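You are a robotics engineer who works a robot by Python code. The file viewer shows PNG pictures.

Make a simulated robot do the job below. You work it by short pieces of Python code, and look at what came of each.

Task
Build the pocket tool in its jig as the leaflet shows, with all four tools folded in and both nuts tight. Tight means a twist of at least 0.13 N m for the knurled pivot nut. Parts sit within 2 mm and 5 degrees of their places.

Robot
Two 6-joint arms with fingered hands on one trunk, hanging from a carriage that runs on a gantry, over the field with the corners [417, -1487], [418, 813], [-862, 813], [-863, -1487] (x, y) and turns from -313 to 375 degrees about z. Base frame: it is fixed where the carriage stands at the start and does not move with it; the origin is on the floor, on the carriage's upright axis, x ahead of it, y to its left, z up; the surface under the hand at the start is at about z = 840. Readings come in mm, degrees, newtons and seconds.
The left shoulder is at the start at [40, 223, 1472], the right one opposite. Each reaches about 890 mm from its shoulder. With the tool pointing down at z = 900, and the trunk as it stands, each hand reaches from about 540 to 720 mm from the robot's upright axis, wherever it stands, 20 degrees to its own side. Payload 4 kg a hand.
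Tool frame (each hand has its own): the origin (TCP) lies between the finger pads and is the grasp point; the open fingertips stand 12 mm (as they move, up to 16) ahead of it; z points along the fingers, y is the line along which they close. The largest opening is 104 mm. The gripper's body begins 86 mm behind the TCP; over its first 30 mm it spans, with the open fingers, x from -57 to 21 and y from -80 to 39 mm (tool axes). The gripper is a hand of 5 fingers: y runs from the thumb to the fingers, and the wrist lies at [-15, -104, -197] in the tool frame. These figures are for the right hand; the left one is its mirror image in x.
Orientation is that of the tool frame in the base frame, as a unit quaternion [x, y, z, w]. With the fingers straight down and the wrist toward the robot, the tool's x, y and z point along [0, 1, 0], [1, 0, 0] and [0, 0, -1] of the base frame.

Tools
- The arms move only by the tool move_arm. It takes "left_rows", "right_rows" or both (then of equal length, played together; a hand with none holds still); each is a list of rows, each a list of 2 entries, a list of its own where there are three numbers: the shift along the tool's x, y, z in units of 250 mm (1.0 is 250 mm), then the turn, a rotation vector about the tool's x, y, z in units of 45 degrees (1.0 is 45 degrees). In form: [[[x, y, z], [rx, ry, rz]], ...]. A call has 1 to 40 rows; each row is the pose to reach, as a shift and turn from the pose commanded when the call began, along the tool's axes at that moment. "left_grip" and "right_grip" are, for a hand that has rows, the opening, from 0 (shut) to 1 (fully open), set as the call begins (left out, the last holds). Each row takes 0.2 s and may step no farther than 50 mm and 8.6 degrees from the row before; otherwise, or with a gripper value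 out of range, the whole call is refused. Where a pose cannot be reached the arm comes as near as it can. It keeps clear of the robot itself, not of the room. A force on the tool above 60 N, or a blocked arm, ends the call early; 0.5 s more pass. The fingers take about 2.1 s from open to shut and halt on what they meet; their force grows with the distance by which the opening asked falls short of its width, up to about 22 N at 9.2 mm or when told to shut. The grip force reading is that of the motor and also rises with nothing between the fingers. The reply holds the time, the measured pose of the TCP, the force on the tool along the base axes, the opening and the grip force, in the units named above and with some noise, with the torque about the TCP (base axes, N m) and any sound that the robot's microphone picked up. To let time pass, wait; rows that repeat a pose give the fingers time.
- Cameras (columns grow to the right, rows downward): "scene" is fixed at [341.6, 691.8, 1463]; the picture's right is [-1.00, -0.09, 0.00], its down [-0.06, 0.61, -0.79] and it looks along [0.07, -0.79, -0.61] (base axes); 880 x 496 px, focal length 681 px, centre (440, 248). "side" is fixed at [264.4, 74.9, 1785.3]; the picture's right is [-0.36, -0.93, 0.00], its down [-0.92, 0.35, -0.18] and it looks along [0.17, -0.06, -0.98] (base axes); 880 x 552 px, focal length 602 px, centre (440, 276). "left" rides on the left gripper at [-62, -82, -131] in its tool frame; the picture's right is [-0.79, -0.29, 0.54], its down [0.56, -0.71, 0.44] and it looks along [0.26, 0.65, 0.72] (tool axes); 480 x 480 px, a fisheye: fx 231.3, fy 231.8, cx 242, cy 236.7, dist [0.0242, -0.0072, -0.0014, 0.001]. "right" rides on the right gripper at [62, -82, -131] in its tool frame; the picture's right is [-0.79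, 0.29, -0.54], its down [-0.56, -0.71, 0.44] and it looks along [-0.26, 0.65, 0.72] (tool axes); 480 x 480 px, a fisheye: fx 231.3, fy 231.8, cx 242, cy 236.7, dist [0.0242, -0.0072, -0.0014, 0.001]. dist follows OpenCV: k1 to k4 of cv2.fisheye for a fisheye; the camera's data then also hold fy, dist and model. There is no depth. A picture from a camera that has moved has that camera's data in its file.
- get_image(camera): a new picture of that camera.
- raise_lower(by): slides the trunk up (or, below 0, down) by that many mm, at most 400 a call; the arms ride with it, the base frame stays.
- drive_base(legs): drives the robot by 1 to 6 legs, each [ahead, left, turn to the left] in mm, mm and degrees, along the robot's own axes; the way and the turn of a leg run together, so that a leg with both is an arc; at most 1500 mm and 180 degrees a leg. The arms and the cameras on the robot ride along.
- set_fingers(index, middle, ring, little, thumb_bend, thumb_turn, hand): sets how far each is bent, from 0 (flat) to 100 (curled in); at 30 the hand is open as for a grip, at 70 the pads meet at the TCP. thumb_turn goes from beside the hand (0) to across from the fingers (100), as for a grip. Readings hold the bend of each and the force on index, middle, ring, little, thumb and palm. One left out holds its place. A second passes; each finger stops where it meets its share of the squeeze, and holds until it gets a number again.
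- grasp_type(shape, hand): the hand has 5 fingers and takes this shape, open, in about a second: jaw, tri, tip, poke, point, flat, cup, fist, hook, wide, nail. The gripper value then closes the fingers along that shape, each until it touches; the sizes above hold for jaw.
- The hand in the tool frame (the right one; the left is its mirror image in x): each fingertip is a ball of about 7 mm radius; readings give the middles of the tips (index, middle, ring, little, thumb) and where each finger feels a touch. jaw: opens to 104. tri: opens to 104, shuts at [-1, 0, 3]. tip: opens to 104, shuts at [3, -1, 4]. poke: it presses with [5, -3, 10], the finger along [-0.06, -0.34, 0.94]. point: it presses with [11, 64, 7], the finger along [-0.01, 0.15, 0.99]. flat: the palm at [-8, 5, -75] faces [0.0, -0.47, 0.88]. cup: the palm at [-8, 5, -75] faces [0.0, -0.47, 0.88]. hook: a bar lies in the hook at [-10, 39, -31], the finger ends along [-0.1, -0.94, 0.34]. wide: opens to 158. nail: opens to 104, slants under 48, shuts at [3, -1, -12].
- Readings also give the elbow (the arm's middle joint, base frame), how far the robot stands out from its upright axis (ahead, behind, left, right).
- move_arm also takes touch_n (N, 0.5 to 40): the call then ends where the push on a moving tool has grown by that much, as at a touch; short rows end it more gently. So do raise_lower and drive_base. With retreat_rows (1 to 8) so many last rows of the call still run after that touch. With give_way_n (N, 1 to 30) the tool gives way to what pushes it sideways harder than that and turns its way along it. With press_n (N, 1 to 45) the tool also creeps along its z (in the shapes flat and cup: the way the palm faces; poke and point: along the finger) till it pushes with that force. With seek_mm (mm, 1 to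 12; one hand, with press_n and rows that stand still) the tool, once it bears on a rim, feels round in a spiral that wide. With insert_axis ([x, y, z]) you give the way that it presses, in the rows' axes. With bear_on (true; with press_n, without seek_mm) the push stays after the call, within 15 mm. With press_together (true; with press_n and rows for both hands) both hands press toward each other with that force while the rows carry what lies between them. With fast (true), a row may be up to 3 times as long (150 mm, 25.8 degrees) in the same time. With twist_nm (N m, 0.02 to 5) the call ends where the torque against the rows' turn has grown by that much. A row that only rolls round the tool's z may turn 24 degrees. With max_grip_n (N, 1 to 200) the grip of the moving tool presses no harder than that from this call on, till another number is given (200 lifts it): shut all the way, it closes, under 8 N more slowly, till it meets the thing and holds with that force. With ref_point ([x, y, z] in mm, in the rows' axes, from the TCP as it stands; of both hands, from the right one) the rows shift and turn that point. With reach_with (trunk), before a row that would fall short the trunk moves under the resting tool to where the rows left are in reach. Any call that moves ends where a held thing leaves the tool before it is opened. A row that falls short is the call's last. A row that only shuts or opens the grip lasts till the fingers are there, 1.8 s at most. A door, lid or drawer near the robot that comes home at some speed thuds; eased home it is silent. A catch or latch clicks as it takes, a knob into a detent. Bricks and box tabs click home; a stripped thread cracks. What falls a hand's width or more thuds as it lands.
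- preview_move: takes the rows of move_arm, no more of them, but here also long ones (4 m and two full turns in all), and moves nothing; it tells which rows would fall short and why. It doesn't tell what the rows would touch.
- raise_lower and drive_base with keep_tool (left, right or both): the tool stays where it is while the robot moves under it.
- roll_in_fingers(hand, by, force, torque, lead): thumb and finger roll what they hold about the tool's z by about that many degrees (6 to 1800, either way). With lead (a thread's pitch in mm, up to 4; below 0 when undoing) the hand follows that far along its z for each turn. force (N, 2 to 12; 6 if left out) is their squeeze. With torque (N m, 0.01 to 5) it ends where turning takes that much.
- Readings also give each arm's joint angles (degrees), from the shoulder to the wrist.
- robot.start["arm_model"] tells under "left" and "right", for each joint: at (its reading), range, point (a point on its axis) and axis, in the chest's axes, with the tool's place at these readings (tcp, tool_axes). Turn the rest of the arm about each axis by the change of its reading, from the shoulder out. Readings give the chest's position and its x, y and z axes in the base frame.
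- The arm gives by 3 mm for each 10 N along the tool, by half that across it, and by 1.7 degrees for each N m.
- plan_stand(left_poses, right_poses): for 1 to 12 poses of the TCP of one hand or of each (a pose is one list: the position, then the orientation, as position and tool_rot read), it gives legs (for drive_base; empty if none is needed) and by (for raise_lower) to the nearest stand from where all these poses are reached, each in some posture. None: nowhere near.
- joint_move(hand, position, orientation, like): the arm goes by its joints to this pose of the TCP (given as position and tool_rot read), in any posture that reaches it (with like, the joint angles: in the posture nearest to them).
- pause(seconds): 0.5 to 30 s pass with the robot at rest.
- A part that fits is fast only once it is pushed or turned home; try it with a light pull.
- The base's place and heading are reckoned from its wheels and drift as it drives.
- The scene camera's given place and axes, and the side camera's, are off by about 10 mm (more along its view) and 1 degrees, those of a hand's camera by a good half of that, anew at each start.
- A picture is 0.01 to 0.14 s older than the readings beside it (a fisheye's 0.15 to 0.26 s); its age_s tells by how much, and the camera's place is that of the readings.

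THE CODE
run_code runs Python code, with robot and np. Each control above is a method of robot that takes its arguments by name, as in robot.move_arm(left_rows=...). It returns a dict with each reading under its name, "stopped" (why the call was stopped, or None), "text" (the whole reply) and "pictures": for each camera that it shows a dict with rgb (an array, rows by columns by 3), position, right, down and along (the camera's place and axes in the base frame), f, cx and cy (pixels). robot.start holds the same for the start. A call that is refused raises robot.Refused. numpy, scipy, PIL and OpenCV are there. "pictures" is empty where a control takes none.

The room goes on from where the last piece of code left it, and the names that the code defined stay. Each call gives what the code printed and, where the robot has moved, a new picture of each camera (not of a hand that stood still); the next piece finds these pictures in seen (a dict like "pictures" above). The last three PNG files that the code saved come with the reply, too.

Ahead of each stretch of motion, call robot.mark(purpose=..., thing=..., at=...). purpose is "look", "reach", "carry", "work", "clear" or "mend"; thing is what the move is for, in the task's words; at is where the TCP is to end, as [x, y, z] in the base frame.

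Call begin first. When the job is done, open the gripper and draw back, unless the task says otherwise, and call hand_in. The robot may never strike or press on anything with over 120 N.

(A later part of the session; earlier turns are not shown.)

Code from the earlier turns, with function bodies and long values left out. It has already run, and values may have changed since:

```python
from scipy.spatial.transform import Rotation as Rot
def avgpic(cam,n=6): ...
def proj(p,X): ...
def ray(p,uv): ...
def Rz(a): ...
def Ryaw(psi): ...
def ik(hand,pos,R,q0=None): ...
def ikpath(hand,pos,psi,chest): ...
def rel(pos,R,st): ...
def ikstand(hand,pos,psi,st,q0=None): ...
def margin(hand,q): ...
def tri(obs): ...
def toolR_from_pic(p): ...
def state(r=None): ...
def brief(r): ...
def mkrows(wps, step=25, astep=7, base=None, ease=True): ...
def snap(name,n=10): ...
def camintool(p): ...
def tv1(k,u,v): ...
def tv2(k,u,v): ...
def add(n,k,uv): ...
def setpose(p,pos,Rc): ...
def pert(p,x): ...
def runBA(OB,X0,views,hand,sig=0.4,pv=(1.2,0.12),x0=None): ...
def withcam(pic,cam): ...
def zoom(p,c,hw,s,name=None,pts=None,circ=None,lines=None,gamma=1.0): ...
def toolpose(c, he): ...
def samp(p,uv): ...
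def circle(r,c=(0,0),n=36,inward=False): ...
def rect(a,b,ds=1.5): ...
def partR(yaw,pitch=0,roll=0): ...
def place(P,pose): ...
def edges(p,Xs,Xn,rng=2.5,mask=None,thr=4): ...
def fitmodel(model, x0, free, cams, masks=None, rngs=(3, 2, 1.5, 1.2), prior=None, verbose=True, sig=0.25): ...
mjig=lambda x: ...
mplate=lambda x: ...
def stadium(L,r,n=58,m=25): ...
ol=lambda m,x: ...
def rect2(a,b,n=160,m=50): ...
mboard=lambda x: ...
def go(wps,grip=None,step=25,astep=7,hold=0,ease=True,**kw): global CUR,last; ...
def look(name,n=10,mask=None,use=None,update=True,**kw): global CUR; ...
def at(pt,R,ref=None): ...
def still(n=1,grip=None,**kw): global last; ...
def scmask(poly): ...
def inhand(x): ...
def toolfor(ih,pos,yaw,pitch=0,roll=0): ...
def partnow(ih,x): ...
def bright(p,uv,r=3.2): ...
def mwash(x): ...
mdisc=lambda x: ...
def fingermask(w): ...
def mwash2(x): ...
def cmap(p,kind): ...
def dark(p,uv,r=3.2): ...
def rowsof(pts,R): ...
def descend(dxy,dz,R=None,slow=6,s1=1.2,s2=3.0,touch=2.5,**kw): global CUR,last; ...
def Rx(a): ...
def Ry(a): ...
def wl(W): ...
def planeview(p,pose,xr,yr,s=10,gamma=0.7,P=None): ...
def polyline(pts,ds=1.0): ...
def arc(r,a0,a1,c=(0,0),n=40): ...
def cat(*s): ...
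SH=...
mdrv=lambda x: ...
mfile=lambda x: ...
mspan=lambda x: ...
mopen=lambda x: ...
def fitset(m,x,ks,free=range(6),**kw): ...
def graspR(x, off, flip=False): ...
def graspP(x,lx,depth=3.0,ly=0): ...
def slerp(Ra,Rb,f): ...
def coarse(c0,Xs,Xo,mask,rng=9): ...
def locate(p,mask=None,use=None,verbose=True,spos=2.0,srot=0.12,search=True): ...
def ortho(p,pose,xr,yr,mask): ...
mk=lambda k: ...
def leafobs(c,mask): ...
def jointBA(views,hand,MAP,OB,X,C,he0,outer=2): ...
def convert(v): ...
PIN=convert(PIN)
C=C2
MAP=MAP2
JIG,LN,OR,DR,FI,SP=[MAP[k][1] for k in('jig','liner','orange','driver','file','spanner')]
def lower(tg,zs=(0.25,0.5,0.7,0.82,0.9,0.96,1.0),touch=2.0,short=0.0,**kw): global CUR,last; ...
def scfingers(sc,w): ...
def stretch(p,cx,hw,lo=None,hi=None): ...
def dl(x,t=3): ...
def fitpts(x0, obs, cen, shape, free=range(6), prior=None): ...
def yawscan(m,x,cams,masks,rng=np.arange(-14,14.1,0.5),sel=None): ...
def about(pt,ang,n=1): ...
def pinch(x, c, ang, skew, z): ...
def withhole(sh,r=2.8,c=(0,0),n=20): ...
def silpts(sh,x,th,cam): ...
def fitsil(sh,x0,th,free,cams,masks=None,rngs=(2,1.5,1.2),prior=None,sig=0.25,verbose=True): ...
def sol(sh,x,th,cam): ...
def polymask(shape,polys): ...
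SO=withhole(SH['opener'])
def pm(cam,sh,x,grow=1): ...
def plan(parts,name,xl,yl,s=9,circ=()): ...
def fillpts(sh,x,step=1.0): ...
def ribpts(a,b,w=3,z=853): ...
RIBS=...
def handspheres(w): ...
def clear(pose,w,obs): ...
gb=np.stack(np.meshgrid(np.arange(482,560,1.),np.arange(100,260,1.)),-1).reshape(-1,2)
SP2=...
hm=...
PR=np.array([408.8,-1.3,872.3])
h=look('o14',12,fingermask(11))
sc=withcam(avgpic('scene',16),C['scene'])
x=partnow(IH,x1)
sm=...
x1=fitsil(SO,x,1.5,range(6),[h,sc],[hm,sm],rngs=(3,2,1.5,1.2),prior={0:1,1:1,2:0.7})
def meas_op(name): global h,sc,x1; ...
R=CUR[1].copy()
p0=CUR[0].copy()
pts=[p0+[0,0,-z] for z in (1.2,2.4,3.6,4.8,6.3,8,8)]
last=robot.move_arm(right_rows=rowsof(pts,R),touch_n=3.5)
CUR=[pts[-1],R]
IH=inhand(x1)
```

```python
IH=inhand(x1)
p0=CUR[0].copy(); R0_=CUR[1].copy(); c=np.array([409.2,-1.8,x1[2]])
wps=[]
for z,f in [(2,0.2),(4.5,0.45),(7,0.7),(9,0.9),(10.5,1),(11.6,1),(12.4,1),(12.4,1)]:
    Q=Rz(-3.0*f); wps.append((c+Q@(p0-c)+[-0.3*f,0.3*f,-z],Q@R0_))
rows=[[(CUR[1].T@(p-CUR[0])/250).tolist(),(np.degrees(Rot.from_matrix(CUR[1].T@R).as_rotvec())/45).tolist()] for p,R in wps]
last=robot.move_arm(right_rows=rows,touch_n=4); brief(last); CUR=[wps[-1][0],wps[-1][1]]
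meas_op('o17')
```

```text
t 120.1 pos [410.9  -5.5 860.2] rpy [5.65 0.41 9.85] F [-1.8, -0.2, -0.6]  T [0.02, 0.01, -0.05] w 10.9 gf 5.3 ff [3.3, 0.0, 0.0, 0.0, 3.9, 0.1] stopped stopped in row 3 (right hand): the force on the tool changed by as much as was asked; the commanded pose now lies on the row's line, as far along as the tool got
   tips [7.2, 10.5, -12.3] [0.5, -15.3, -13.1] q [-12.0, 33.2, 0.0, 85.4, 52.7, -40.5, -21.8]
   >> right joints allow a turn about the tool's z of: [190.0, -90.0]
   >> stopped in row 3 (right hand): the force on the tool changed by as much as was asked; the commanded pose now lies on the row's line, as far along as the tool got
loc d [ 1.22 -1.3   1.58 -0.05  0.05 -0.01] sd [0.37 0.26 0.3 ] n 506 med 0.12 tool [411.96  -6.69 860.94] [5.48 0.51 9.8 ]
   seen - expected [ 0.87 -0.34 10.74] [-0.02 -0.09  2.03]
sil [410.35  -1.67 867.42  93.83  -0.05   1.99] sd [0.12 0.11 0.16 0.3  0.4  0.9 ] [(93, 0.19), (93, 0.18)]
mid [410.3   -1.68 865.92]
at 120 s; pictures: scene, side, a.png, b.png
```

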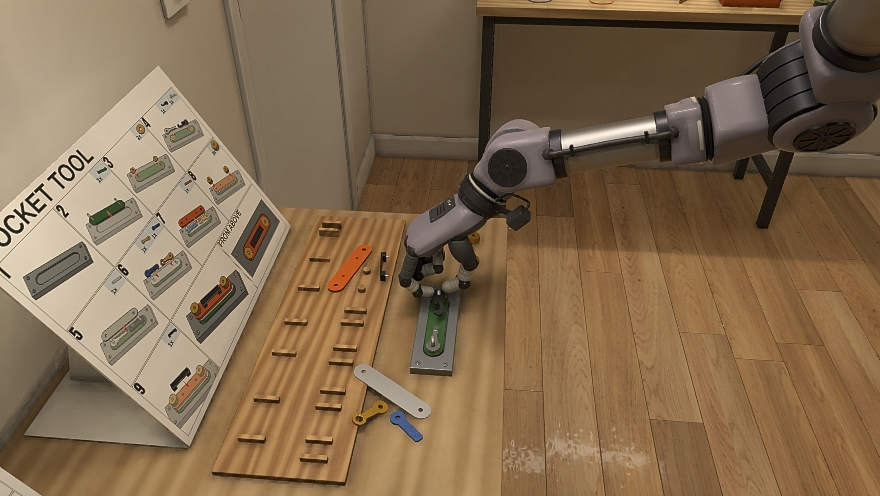

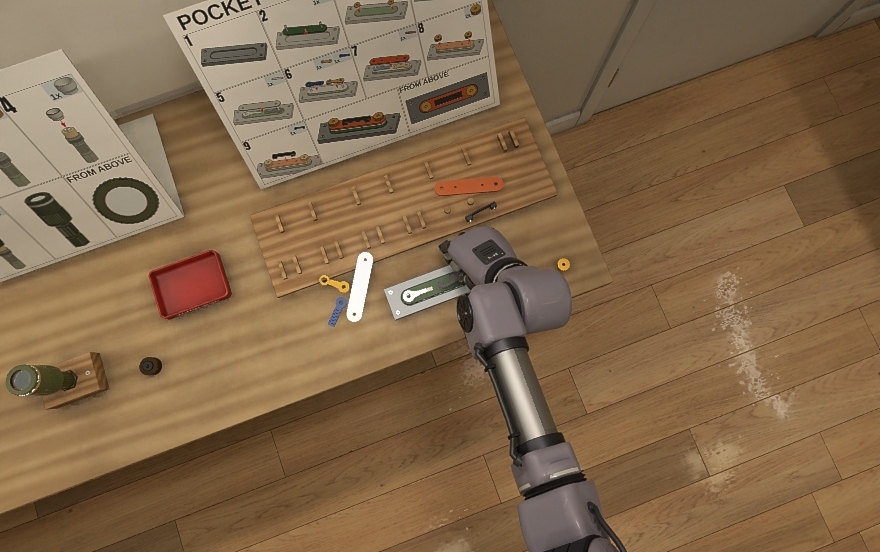

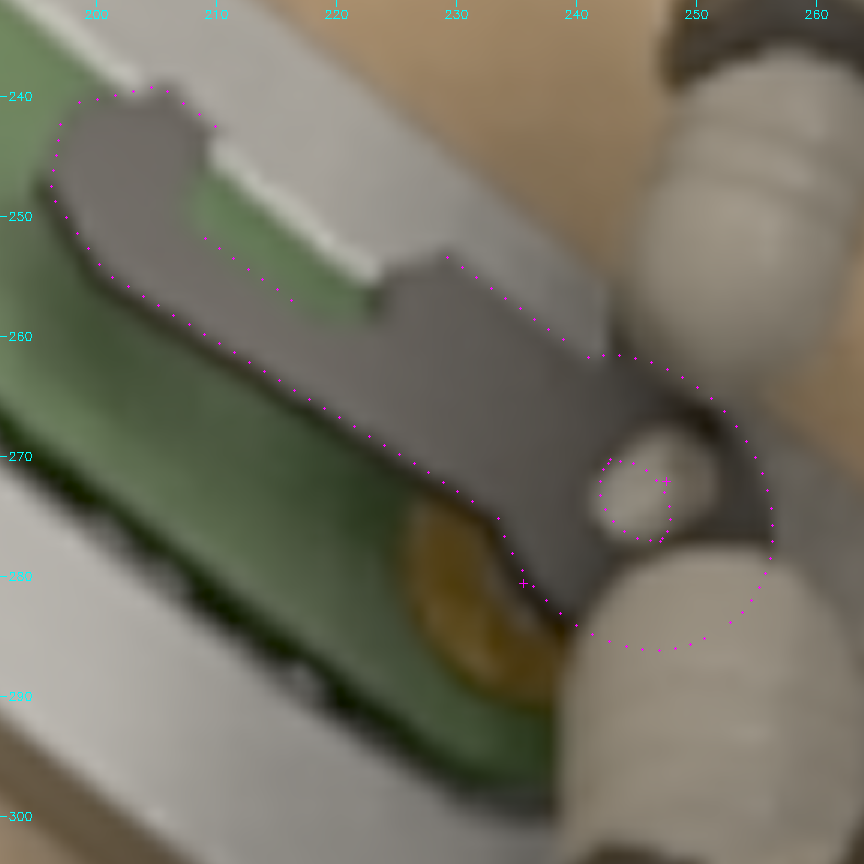

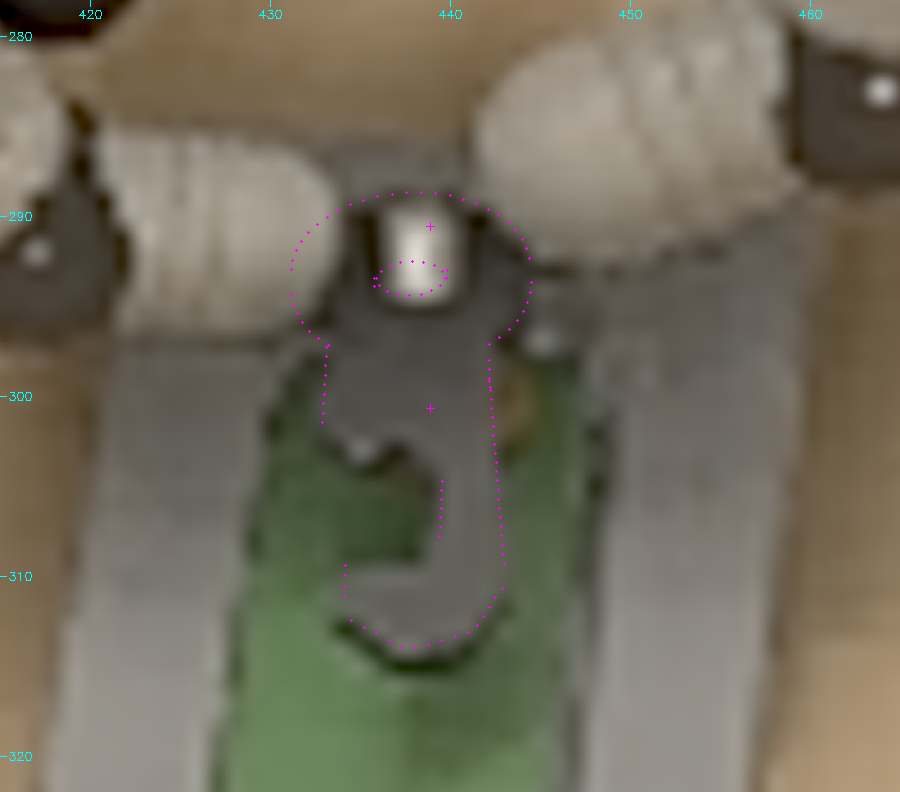

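```python
def wrows(wps): return [[(CUR[1].T@(np.array(p)-CUR[0])/250).tolist(),(np.degrees(Rot.from_matrix(CUR[1].T@R).as_rotvec())/45).tolist()] for p,R in wps]
IH=inhand(x1)
p0=CUR[0].copy(); R0_=CUR[1].copy(); c=np.array([409.8,-1.7,x1[2]])
wps=[]
for z,f,g in [(0.3,0.1,1),(1.8,0.3,1),(3.6,0.6,1),(5.6,0.8,1),(7.6,1,1),(9.2,1,1),(10.4,1,1),(10.8,1,1),(10.8,1,1)]:
    Q=Rz(-3.0*f); wps.append((c+Q@(p0-c)+[-1.5*g,0.3*g,-z],Q@R0_))
last=robot.move_arm(right_rows=wrows(wps),touch_n=5); brief(last); CUR=[wps[-1][0],wps[-1][1]]
meas_op('o18')
```

```text
t 122.2 pos [411.1  -4.2 850.4] rpy [5.47 0.59 6.36] F [0.4, -0.5, 0.1]  T [0.03, -0.03, 0.01] w 10.6 gf 5.6 ff [4.2, 0.0, 0.0, 0.0, 4.6, 0.0] stopped None
   tips [7.2, 10.5, -12.3] [0.6, -14.6, -12.5] q [-12.0, 31.3, 0.0, 84.1, 49.0, -38.5, -18.3]
   >> right joints allow a turn about the tool's z of: [180.0, -80.0]
loc d [ 0.44  0.7   1.   -0.02 -0.04 -0.07] sd [0.34 0.23 0.29] n 506 med 0.11 tool [410.18  -4.97 850.38] [5.49 0.51 6.46]
   seen - expected [-0.01  1.53  0.23] [ 0.   -0.   -0.34]
sil [408.69  -1.09 856.94  89.62   0.6    4.68] sd [0.16 0.13 0.21 0.35 0.45 0.88] [(80, 0.17), (92, 0.34)]
mid [408.57  -1.07 855.44]
at 126 s; pictures: scene, right, side, a.png, b.png
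```

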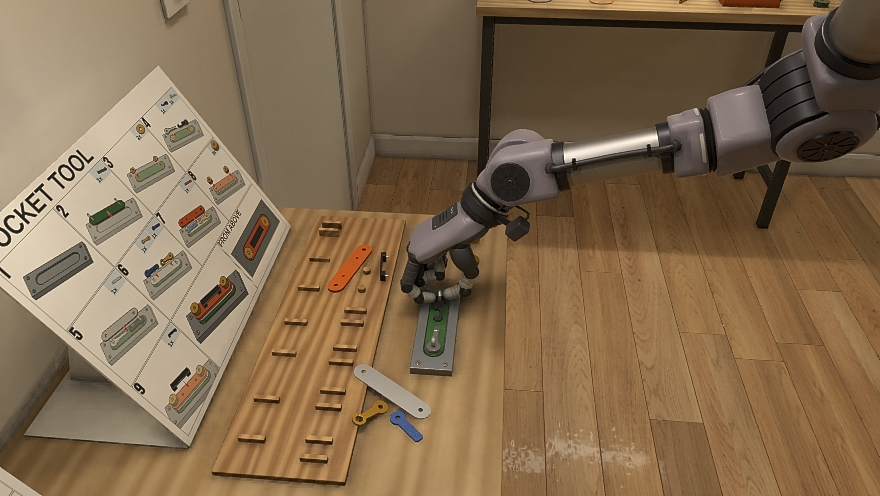

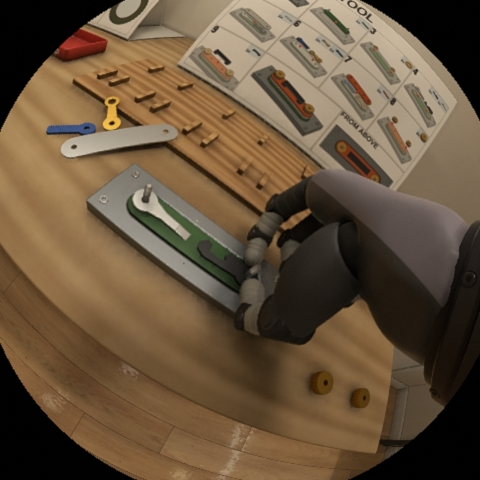

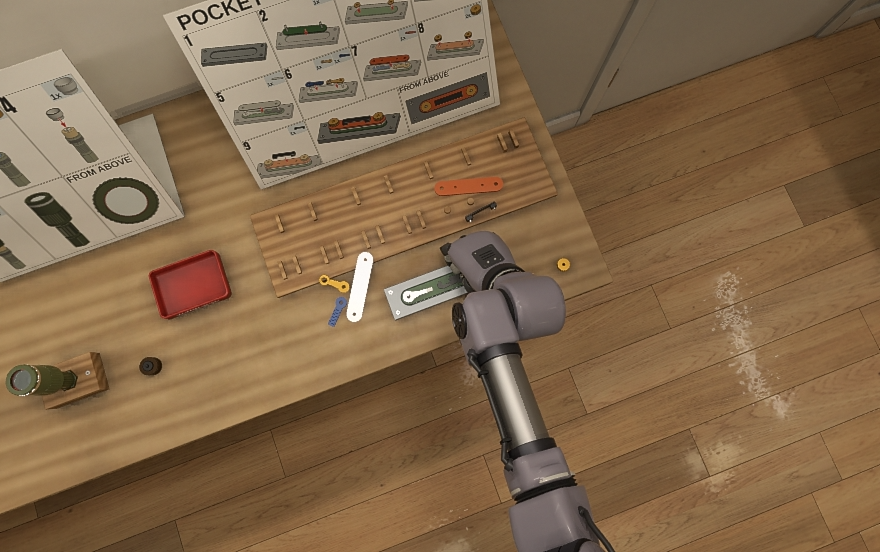

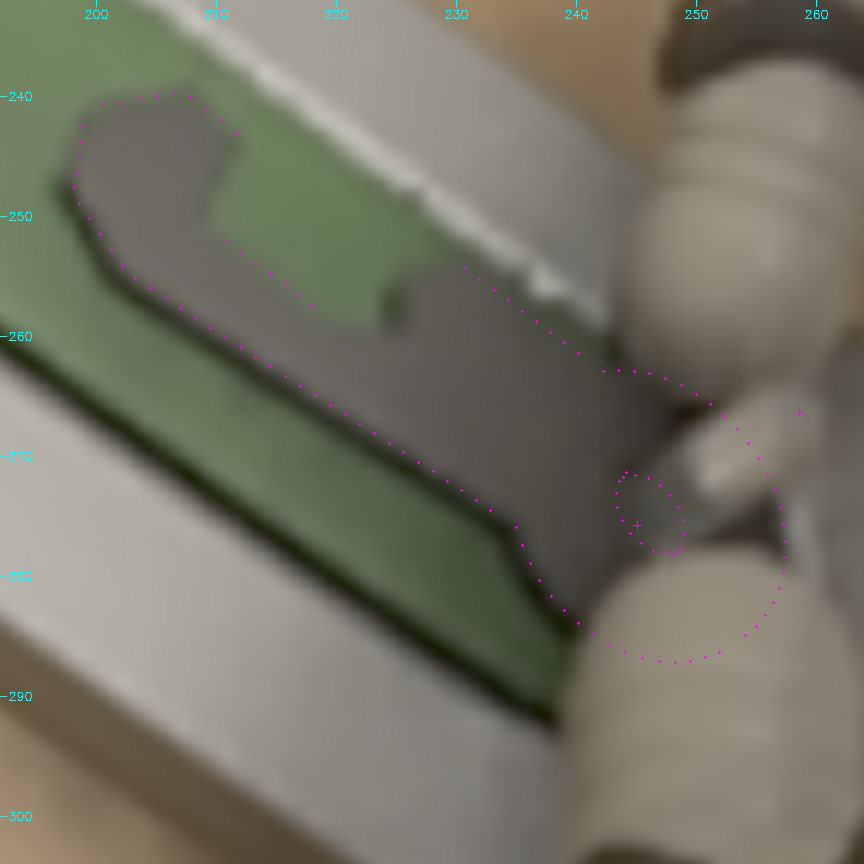

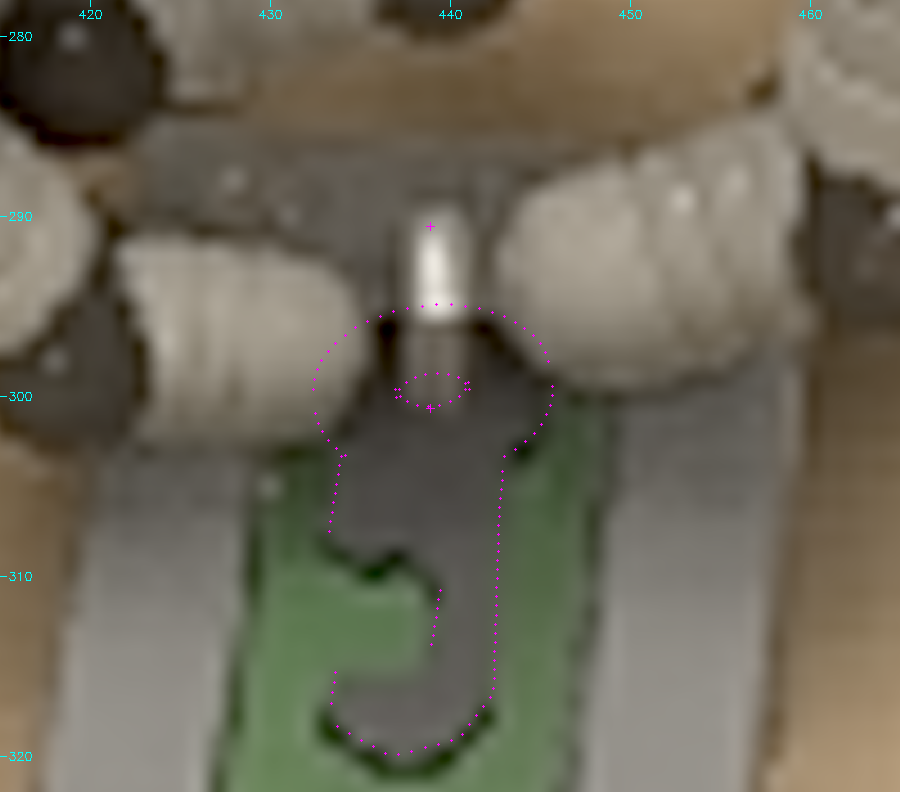

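```python
sd=withcam(avgpic('side',16),C['side']); C['sd18']=sd; C['sc18']=sc
vs=[sd,sc,C['o18'],C['o16']]
LN2=fitmodel(mplate,LN,range(6),vs,rngs=(2,1.5,1.2))
FI2=fitmodel(mfile,FI,[0,1,3],vs,rngs=(2,1.5,1.2))
SP3=fitmodel(mspan,SP2,range(6),[cmap(c,'brass') if False else c for c in vs],rngs=(3,2,1.5,1.2))
print(LN,FI)
zoom(sc,(388,400),(45,45),10,'a.png',gamma=0.7,lines=[ol(mplate,LN2),ol(mfile,FI2),ol(mspan,SP3)])
zoom(C['o18'],(112,125),(70,40),7,'b.png',gamma=0.7,lines=[ol(mplate,LN2),ol(mfile,FI2),ol(mspan,SP3)])
print(JIG)
gj=np.stack(np.meshgrid(np.arange(-78,78.1,1.),np.arange(-26,26.1,1.)),-1).reshape(-1,2)
JT=place(gj,JIG); ed=JT[(np.abs(gj[:,0])==78)|(np.abs(gj[:,1])==26)]
JP=np.concatenate([JT]+[ed-[0,0,k] for k in (2,4,6,8,10)])
gt=np.stack(np.meshgrid(np.arange(380,482,1.5),np.arange(100,260,1.5)),-1).reshape(-1,2)
OBS={'span':fillpts(SH['spanner'],SP3),'file':fillpts(SH['file'],FI2),'ribs':RIBS,'board':np.c_[gb,np.full(len(gb),847.)],'jig':JP[JP[:,1]>60],'table':np.c_[gt,np.full(len(gt),839.2)]}
for s in (-4,-8,-11):
  for dev in (0,-5,-9):
    gp,gR=pinch(LN2,(s,1.5),90+dev,9.5,-2.4); gR=gR@Rx(1.5)
    print(s,dev,clear(at(gp,gR),24,OBS))
```

```text
fit [451.63 154.07 846.28 -31.45   4.78   3.24  87.9   12.17] sd [0.06 0.04 0.04 0.06 0.07 0.17] [(162, 0.13), (162, 0.07), (162, 0.11), (162, 0.12)]
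fit [438.86 190.39 842.51 136.91  -0.14   0.28] sd [0.06 0.07 0.19] [(104, 0.23), (104, 0.2), (104, 0.05), (104, 0.1)]
fit [460.85 178.36 844.91  50.9   10.28 -10.67] sd [0.06 0.06 0.08 0.16 0.19 0.67] [(108, 0.1), (108, 0.17), (108, 0.1), (108, 0.11)]
[452.15 155.13 846.32 -31.81   4.8    3.39  87.9   12.17] [438.92 190.42 842.51 136.98  -0.14   0.28]
[408.06  41.87 850.32  90.06  -0.08  -0.08 155.55  51.28]
-4 0 {('index', 'span'): 0.2, ('indexmid', 'span'): 1.4, ('thumb', 'table'): 3.0, ('thumb', 'jig'): -3.9, ('thumbprox', 'jig'): -3.9, ('thumbprox', 'table'): 3.0, ('inail', 'span'): -0.8, ('tnail', 'table'): 3.5}
-4 -5 {('index', 'span'): -0.0, ('indexmid', 'span'): 1.0, ('thumb', 'table'): 2.7, ('thumb', 'jig'): -1.8, ('thumbprox', 'jig'): -1.8, ('thumbprox', 'table'): 2.7, ('inail', 'span'): -1.0, ('tnail', 'table'): 3.4}
-4 -9 {('index', 'span'): -0.2, ('indexmid', 'span'): 0.7, ('thumb', 'table'): 2.5, ('thumb', 'jig'): 0.1, ('thumbprox', 'jig'): 0.1, ('thumbprox', 'table'): 2.5, ('inail', 'span'): -0.5, ('tnail', 'table'): 3.3}
-8 0 {('index', 'span'): 0.7, ('indexmid', 'span'): 2.1, ('thumb', 'table'): 2.7, ('thumb', 'jig'): -1.8, ('thumbprox', 'jig'): -1.8, ('thumbprox', 'table'): 2.7, ('inail', 'span'): -0.4, ('tnail', 'table'): 3.2}
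-8 -5 {('index', 'span'): 0.5, ('indexmid', 'span'): 1.5, ('thumb', 'table'): 2.4, ('thumb', 'jig'): 0.3, ('thumbprox', 'jig'): 0.2, ('thumbprox', 'table'): 2.4, ('inail', 'span'): -0.5, ('tnail', 'table'): 3.1}
-8 -9 {('index', 'span'): 0.3, ('indexmid', 'span'): 1.2, ('thumb', 'table'): 2.1, ('thumb', 'jig'): 2.2, ('thumbprox', 'jig'): 1.9, ('thumbprox', 'table'): 2.1, ('inail', 'span'): -0.6, ('tnail', 'table'): 3.0}
-11 0 {('index', 'span'): 1.1, ('indexmid', 'span'): 3.3, ('thumb', 'table'): 2.4, ('thumb', 'jig'): -0.2, ('thumbprox', 'jig'): -0.2, ('thumbprox', 'table'): 2.4, ('inail', 'span'): 0.0, ('tnail', 'table'): 2.9}
-11 -5 {('index', 'span'): 0.9, ('indexmid', 'span'): 1.9, ('thumb', 'table'): 2.1, ('thumb', 'jig'): 1.9, ('thumbprox', 'jig'): 1.6, ('thumbprox', 'table'): 2.1, ('inail', 'span'): -0.1, ('tnail', 'table'): 2.8}
-11 -9 {('index', 'span'): 0.7, ('indexmid', 'span'): 1.5, ('thumb', 'table'): 1.9, ('thumb', 'jig'): 3.7, ('thumbprox', 'jig'): 3.3, ('thumbprox', 'table'): 1.9, ('inail', 'span'): -0.2, ('tnail', 'table'): 2.7}
at 130 s; pictures: a.png, b.png
```

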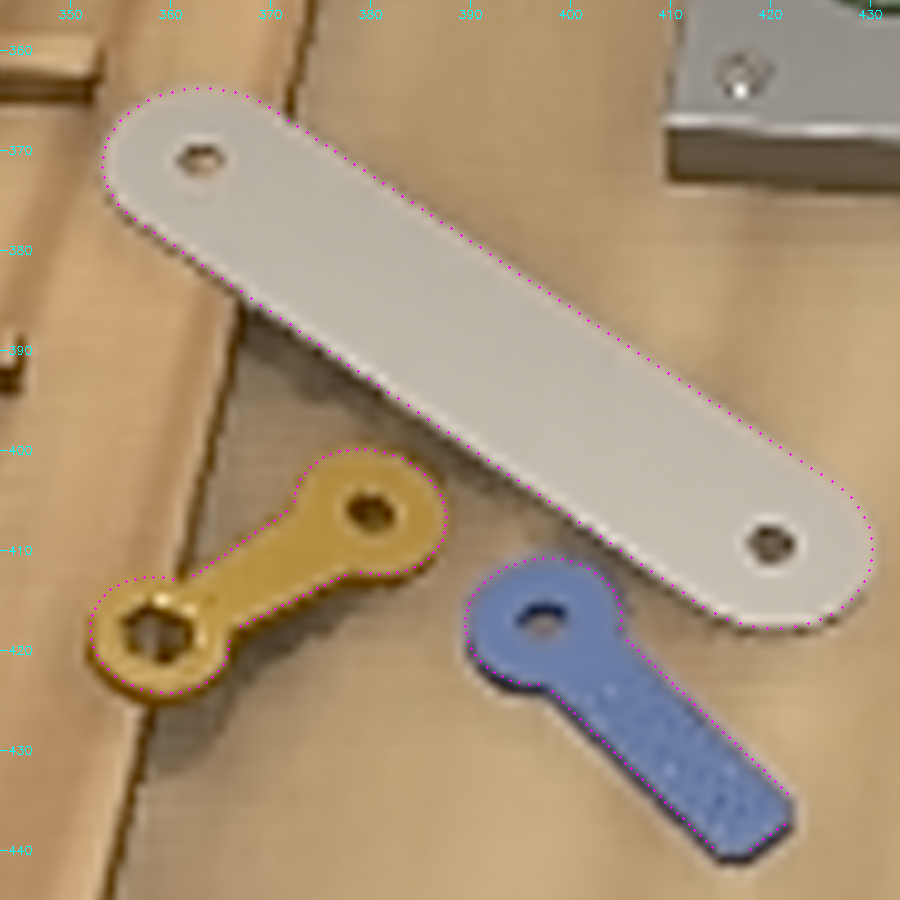

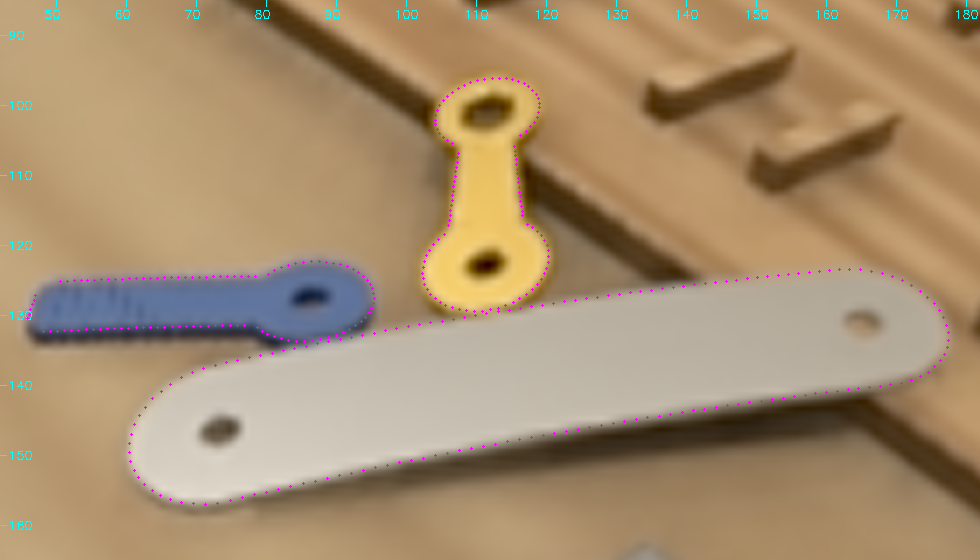

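```python
LN=LN2; FI=FI2; SP=SP3
print(type(MAP['file']), [type(v) for v in MAP['file']] if isinstance(MAP['file'],(tuple,list)) else None)
gp,gR=pinch(LN,(-10,1.0),84,9.5,-2.3); gR=gR@Rx(1.5); n=-gR[:,2]
print(gp,clear(at(gp,gR),24,OBS))
R=CUR[1].copy(); p0=CUR[0].copy()
robot.mark(purpose='clear',thing='opener',at=(p0+[0,0,30]).tolist())
pts=[p0,p0+[0,0,1.5],p0+[0,0,10],p0+[0,0,22],p0+[1,3,32]]
last=robot.move_arm(right_rows=rowsof(pts,R),right_grip=24/104); brief(last); CUR=[pts[-1],R]
robot.mark(purpose='reach',thing='liner',at=at(gp,gR)[0].tolist())
go([at([432,110,890],slerp(R,gR,0.7)),at(gp+[0,-3,34],gR),at(gp+[0,0,22],gR),at(gp+[0,0,12],gR)],step=26,hold=2)
h=look('l1',12,fingermask(24)); print(CUR[0]+CUR[1]@PIN-gp)
sc=withcam(avgpic('scene',16),C['scene'])
zoom(h,(230,280),(110,110),4,'a.png',gamma=0.7,lines=[ol(mplate,LN),ol(mfile,FI),ol(mspan,SP)],pts=[CUR[0]+CUR[1]@(PIN+[0,0,-2.6]),gp+[0,0,2.3]])
zoom(sc,(400,370),(60,55),8,'b.png',gamma=0.7,pts=[CUR[0]+CUR[1]@PIN])
```

```text
<class 'tuple'> [<class 'function'>, <class 'numpy.ndarray'>]
[443.88 160.13 843.22] {('index', 'span'): 0.8, ('indexmid', 'span'): 1.8, ('thumb', 'table'): 2.2, ('thumb', 'jig'): 1.4, ('thumbprox', 'jig'): 1.2, ('thumbprox', 'table'): 2.2, ('inail', 'span'): -0.1, ('tnail', 'table'): 2.9}
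t 132.6 pos [410.   -0.3 882.3] rpy [5.39 0.51 6.36] F [-0.1, 0.3, 0.4]  T [0.01, 0.01, -0.01] w 24.4 gf 0.0 ff [0.0, 0.0, 0.1, 0.1, 0.0, 0.0] stopped None
   tips [7.6, 18.5, -12.0] [0.2, -19.4, -12.2] q [-15.2, 34.3, 0.0, 91.5, 46.5, -40.5, -11.1]
   >> right joints allow a turn about the tool's z of: [190.0, -140.0]
t 134.8 pos [448.  159.9 850.4] rpy [-3.86 -2.92 43.17] F [-0.1, 0.0, -0.8] [0.5, -0.41, -0.25] T [0.0, 0.02, 0.02] w 24.4 gf 0.0 ff [0.0, 0.0, 0.0, 0.0, 0.0, 0.0] stopped None
   tips [7.6, 18.5, -12.0] [0.2, -19.4, -12.2] q [-5.3, 13.4, 0.0, 89.3, 43.3, -54.8, -56.1]
   >> right joints allow a turn about the tool's z of: [210.0, -130.0]
loc d [-0.11  0.52 -0.54 -0.09  0.02 -0.13] sd [0.2  0.23 0.19] n 594 med 0.16 tool [448.19 157.48 851.13] [-3.71 -2.87 43.1 ]
   seen - expected [-1.27 -0.17 -0.65] [ 0.01  0.04 -0.12]
[-1.26 -0.15 11.35]
at 135 s; pictures: scene, right, side, a.png, b.png
```

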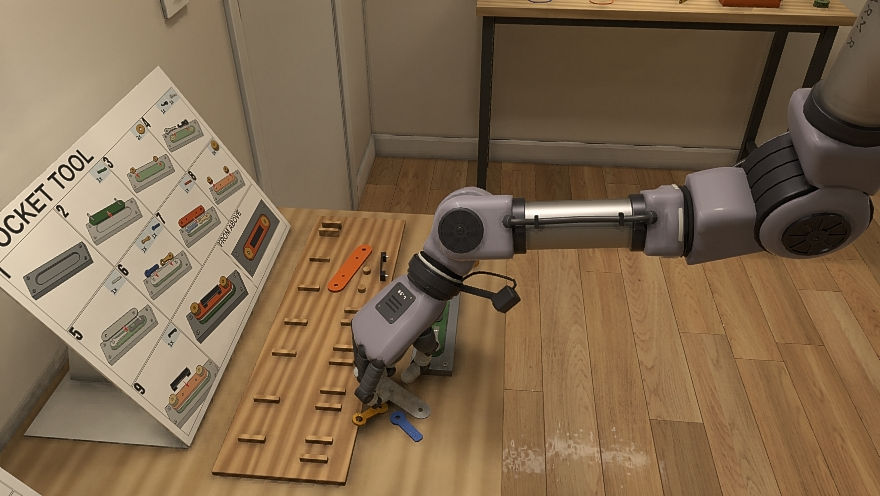

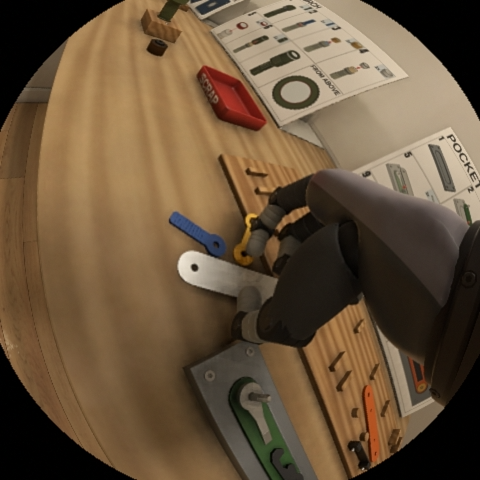

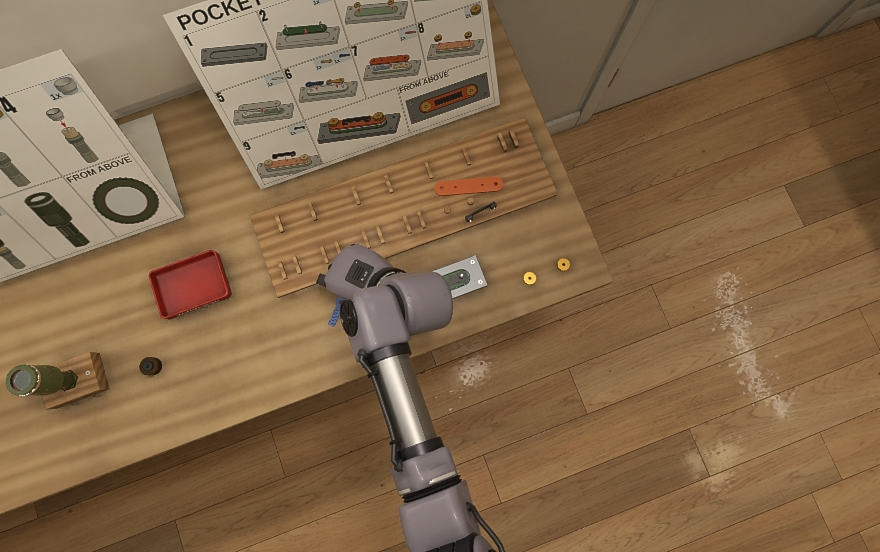

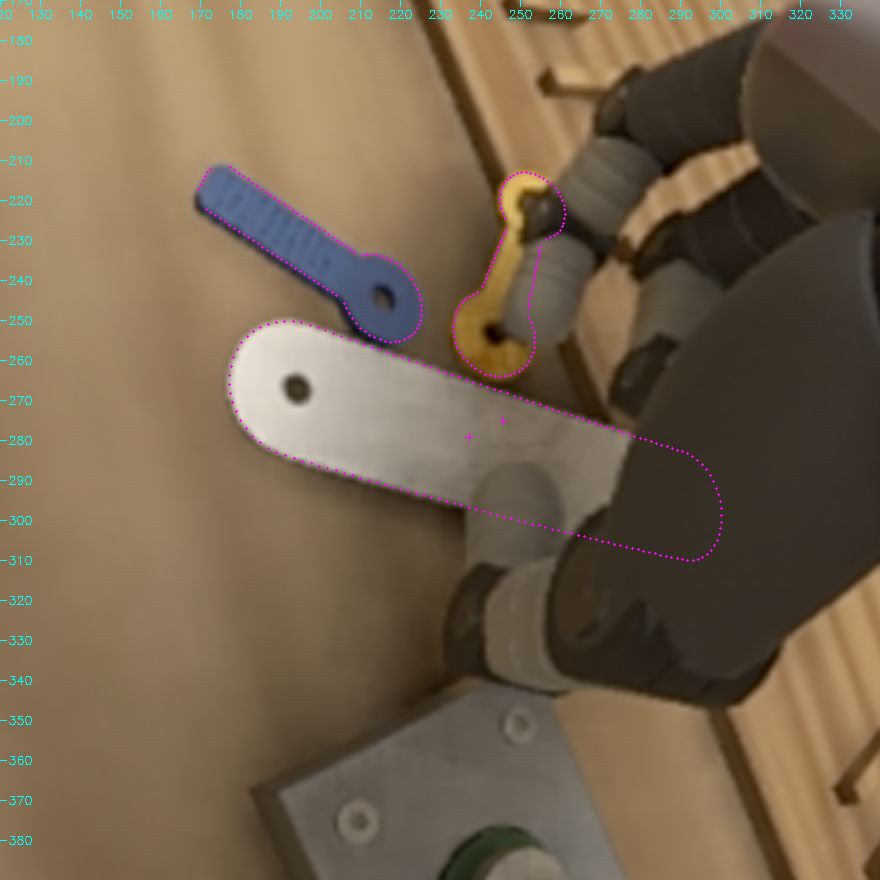

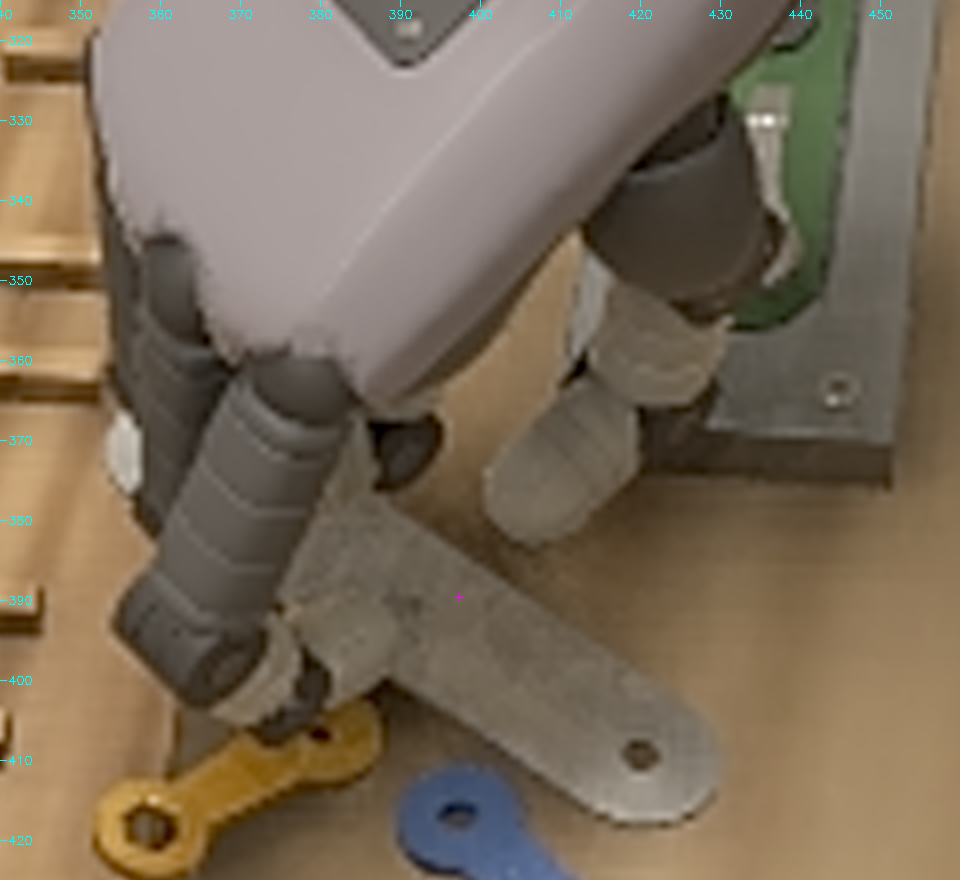

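```python
gp2=gp+[-1.7,-0.8,0]
tg=at(gp2,gR)
pts=[tg[0]+[0,0,z] for z in (8,5,2.8,1.2,0.1,0.1,0.1)]
last=robot.move_arm(right_rows=rowsof(pts,gR),touch_n=3); brief(last); print(last.get('right_touch')); CUR=[pts[-1],gR]
h=look('l2',12,fingermask(24)); print(CUR[0]+CUR[1]@PIN-gp2)
sc=withcam(avgpic('scene',16),C['scene'])
zoom(h,(235,285),(75,75),6,'a.png',gamma=0.7,lines=[ol(mplate,LN),ol(mfile,FI),ol(mspan,SP)],pts=[CUR[0]+CUR[1]@(PIN+[0,0,-2.6]),gp+[0,0,2.3]])
zoom(sc,(400,385),(45,40),10,'b.png',gamma=0.7,pts=[CUR[0]+CUR[1]@PIN],lines=[ol(mplate,LN)])
```

```text
t 136.4 pos [448.9 157.3 839.7] rpy [-3.79 -2.77 43.02] F [0.0, 0.1, -0.3] [0.2, -0.17, 0.34] T [0.02, 0.02, -0.03] w 24.4 gf 0.1 ff [0.1, 0.1, 0.1, 0.0, 0.2, 0.0] stopped None
   tips [7.6, 18.5, -12.0] [0.2, -19.4, -12.2] q [-4.6, 13.1, 0.0, 86.5, 44.0, -53.5, -57.9]
   >> right joints allow a turn about the tool's z of: [210.0, -120.0]
None
loc d [ 0.29  0.91 -0.07 -0.04  0.03 -0.1 ] sd [0.19 0.22 0.19] n 543 med 0.20 tool [448.98 156.28 839.32] [-3.7  -2.76 43.01]
   seen - expected [ 1.22 -0.57 -0.57] [-0.05  0.12 -0.21]
[ 1.24 -0.55 -0.46]
at 136 s; pictures: scene, right, side, a.png, b.png
```

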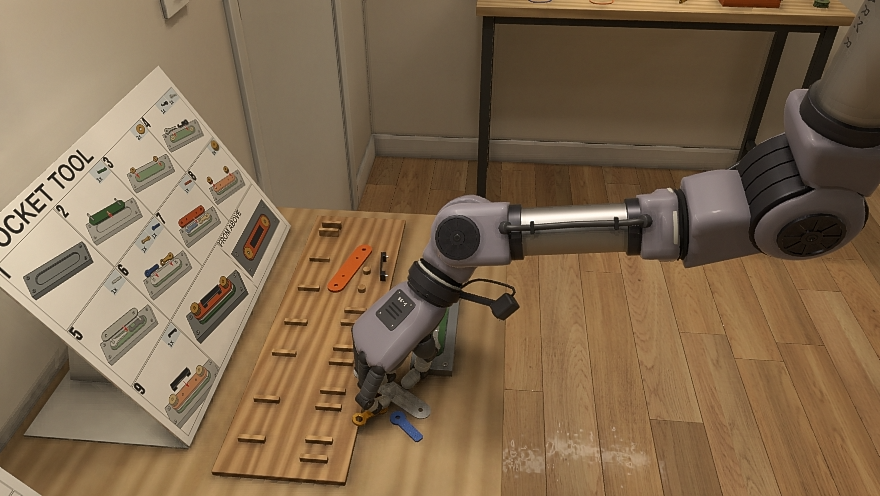

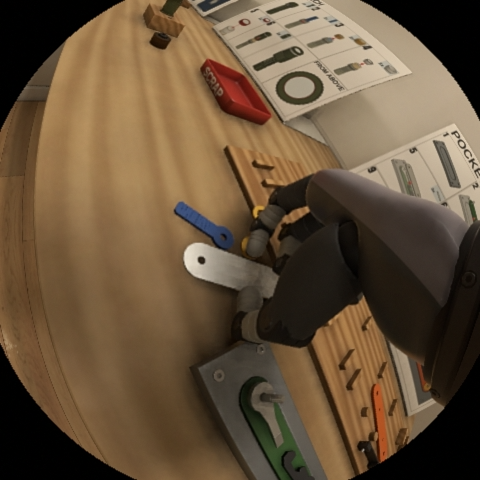

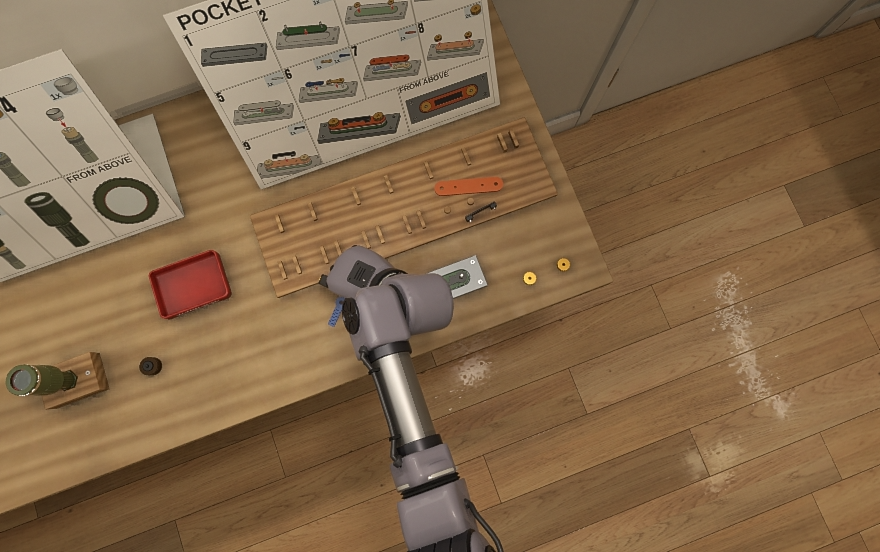

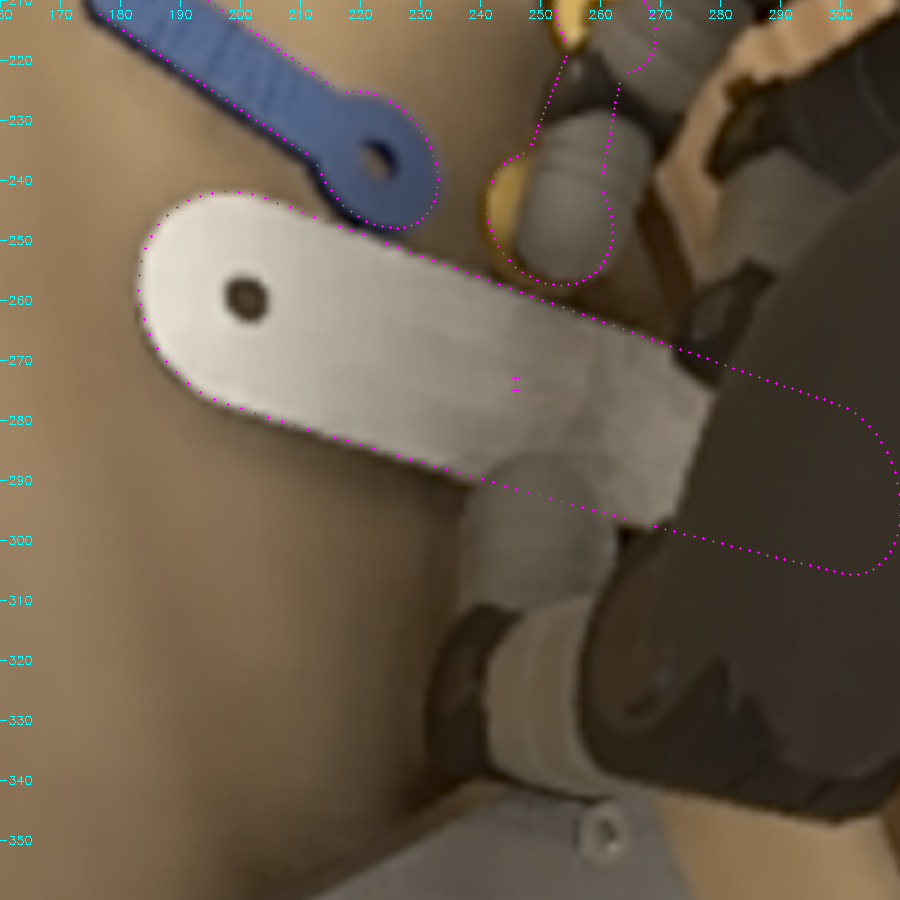

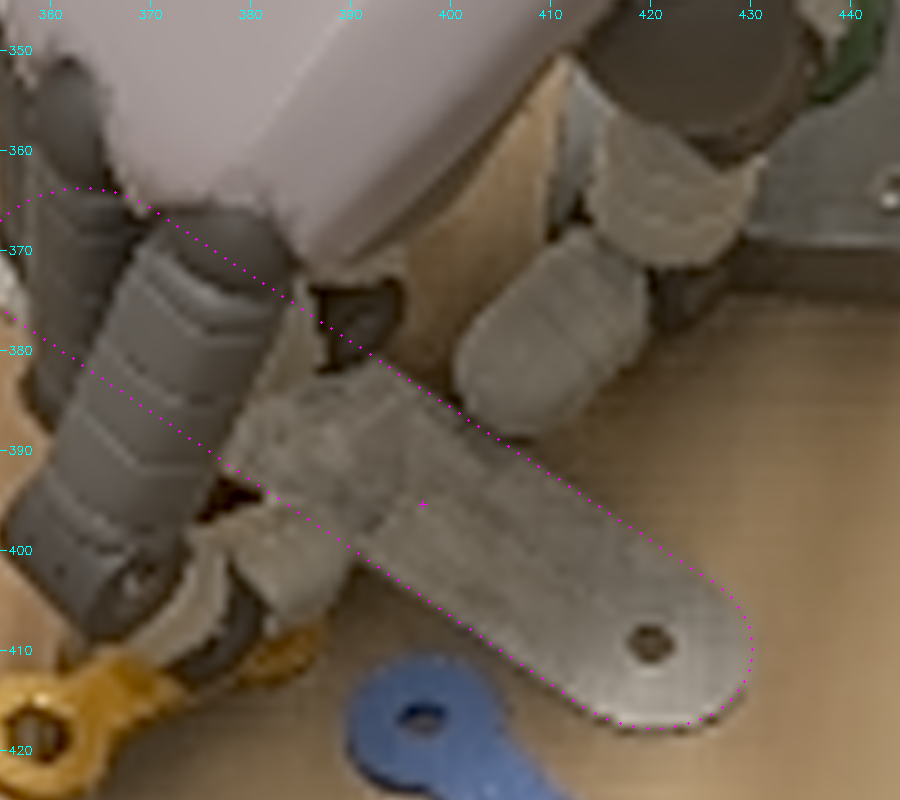

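```python
still(4,grip=0.0,max_grip_n=7)
h=look('l3',8,fingermask(17)); 
LNg=fitmodel(mplate,np.r_[LN[:3],LN[3]-4,LN[4:]],[0,1,3],[h],[fingermask(17)],rngs=(4,3,2,1.5),prior={0:1.5,1:1.5})
zoom(h,(235,275),(65,55),7,'a.png',gamma=0.7,lines=[ol(mplate,LNg)])
w=last['right_grip_width']
if 14<w<21:
    IH=inhand(LNg); print(IH[0])
    robot.mark(purpose='carry',thing='liner',at=toolfor(IH,[408.5,42.5,859.1],-90)[0].tolist())
    R=CUR[1].copy(); p0=CUR[0].copy()
    pts=[p0+[0,0.5,2],p0+[0,1,6],p0+[0,1,11],p0+[0,1,14],p0+[0,1,14],p0+[0,1,14]]
    last=robot.move_arm(right_rows=rowsof(pts,R)); brief(last); print(last.get('right_touch')); CUR=[pts[-1],R]
    h=look('l4',10,fingermask(17)|pm(h,mplate(LN),LNg,6)); sc=withcam(avgpic('scene',12),C['scene'])
    x=partnow(IH,LNg); print(x)
    zoom(h,(235,275),(65,55),7,'b.png',gamma=0.7,lines=[ol(mplate,x)])
    zoom(sc,(395,385),(45,40),10,'c.png',gamma=0.7,lines=[ol(mplate,x)])
```

```text
t 138.1 pos [448.9 157.4 839.9] rpy [-3.65 -2.83 43.12] F [-0.6, 0.0, 0.3] [-0.21, 0.01, 0.36] T [0.05, 0.01, 0.02] w 18.2 gf 7.2 ff [5.5, 0.0, 0.0, 0.0, 5.5, 0.0] stopped None
   tips [7.0, 15.0, -11.9] [1.0, -17.7, -12.8] q [-4.6, 13.1, 0.0, 86.5, 44.0, -53.5, -57.9]
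   >> right joints allow a turn about the tool's z of: [210.0, -120.0]
   touch [[2.9, 11.1, -6.0], None, None, None, [1.5, -12.3, -6.0]]
loc d [ 0.32  1.04 -0.05 -0.06  0.04 -0.09] sd [0.19 0.22 0.19] n 539 med 0.20 tool [449.04 156.37 839.5 ] [-3.69 -2.79 43.04]
   seen - expected [0.05 0.09 0.18] [ 0.03 -0.01  0.03]
fit [451.29 153.94 846.28 -37.68   4.78   3.24  87.9   12.17] sd [0.11 0.11 0.21] [(68, 0.13)]
[-3.74  0.32 -6.55]
t 139.4 pos [449.3 159.3 854. ] rpy [-3.79 -2.77 43.02] F [0.1, -0.3, -1.1] [-0.35, -0.06, -0.28] T [0.01, 0.0, 0.03] w 18.1 gf 6.8 ff [5.4, 0.1, 0.0, 0.0, 5.5, 0.1] stopped None
   tips [7.0, 15.0, -11.9] [1.0, -17.7, -12.8] q [-5.4, 13.4, 0.0, 89.8, 43.0, -55.2, -55.6]
   >> right joints allow a turn about the tool's z of: [210.0, -130.0]
[[2.6, 10.9, -6.4], None, None, None, [0.5, -12.5, -5.8]]
loc d [-0.06 -0.21  0.35 -0.09  0.04 -0.02] sd [0.2  0.23 0.18] n 534 med 0.17 tool [449.15 157.62 853.45] [-3.75 -2.83 43.  ]
   seen - expected [ 0.11  0.25 -0.04] [-0.02 -0.07 -0.03]
[451.39 155.19 860.24 -37.72   4.85   3.26  87.9   12.17]
at 139 s; pictures: scene, right, side, a.png, b.png, c.png
```

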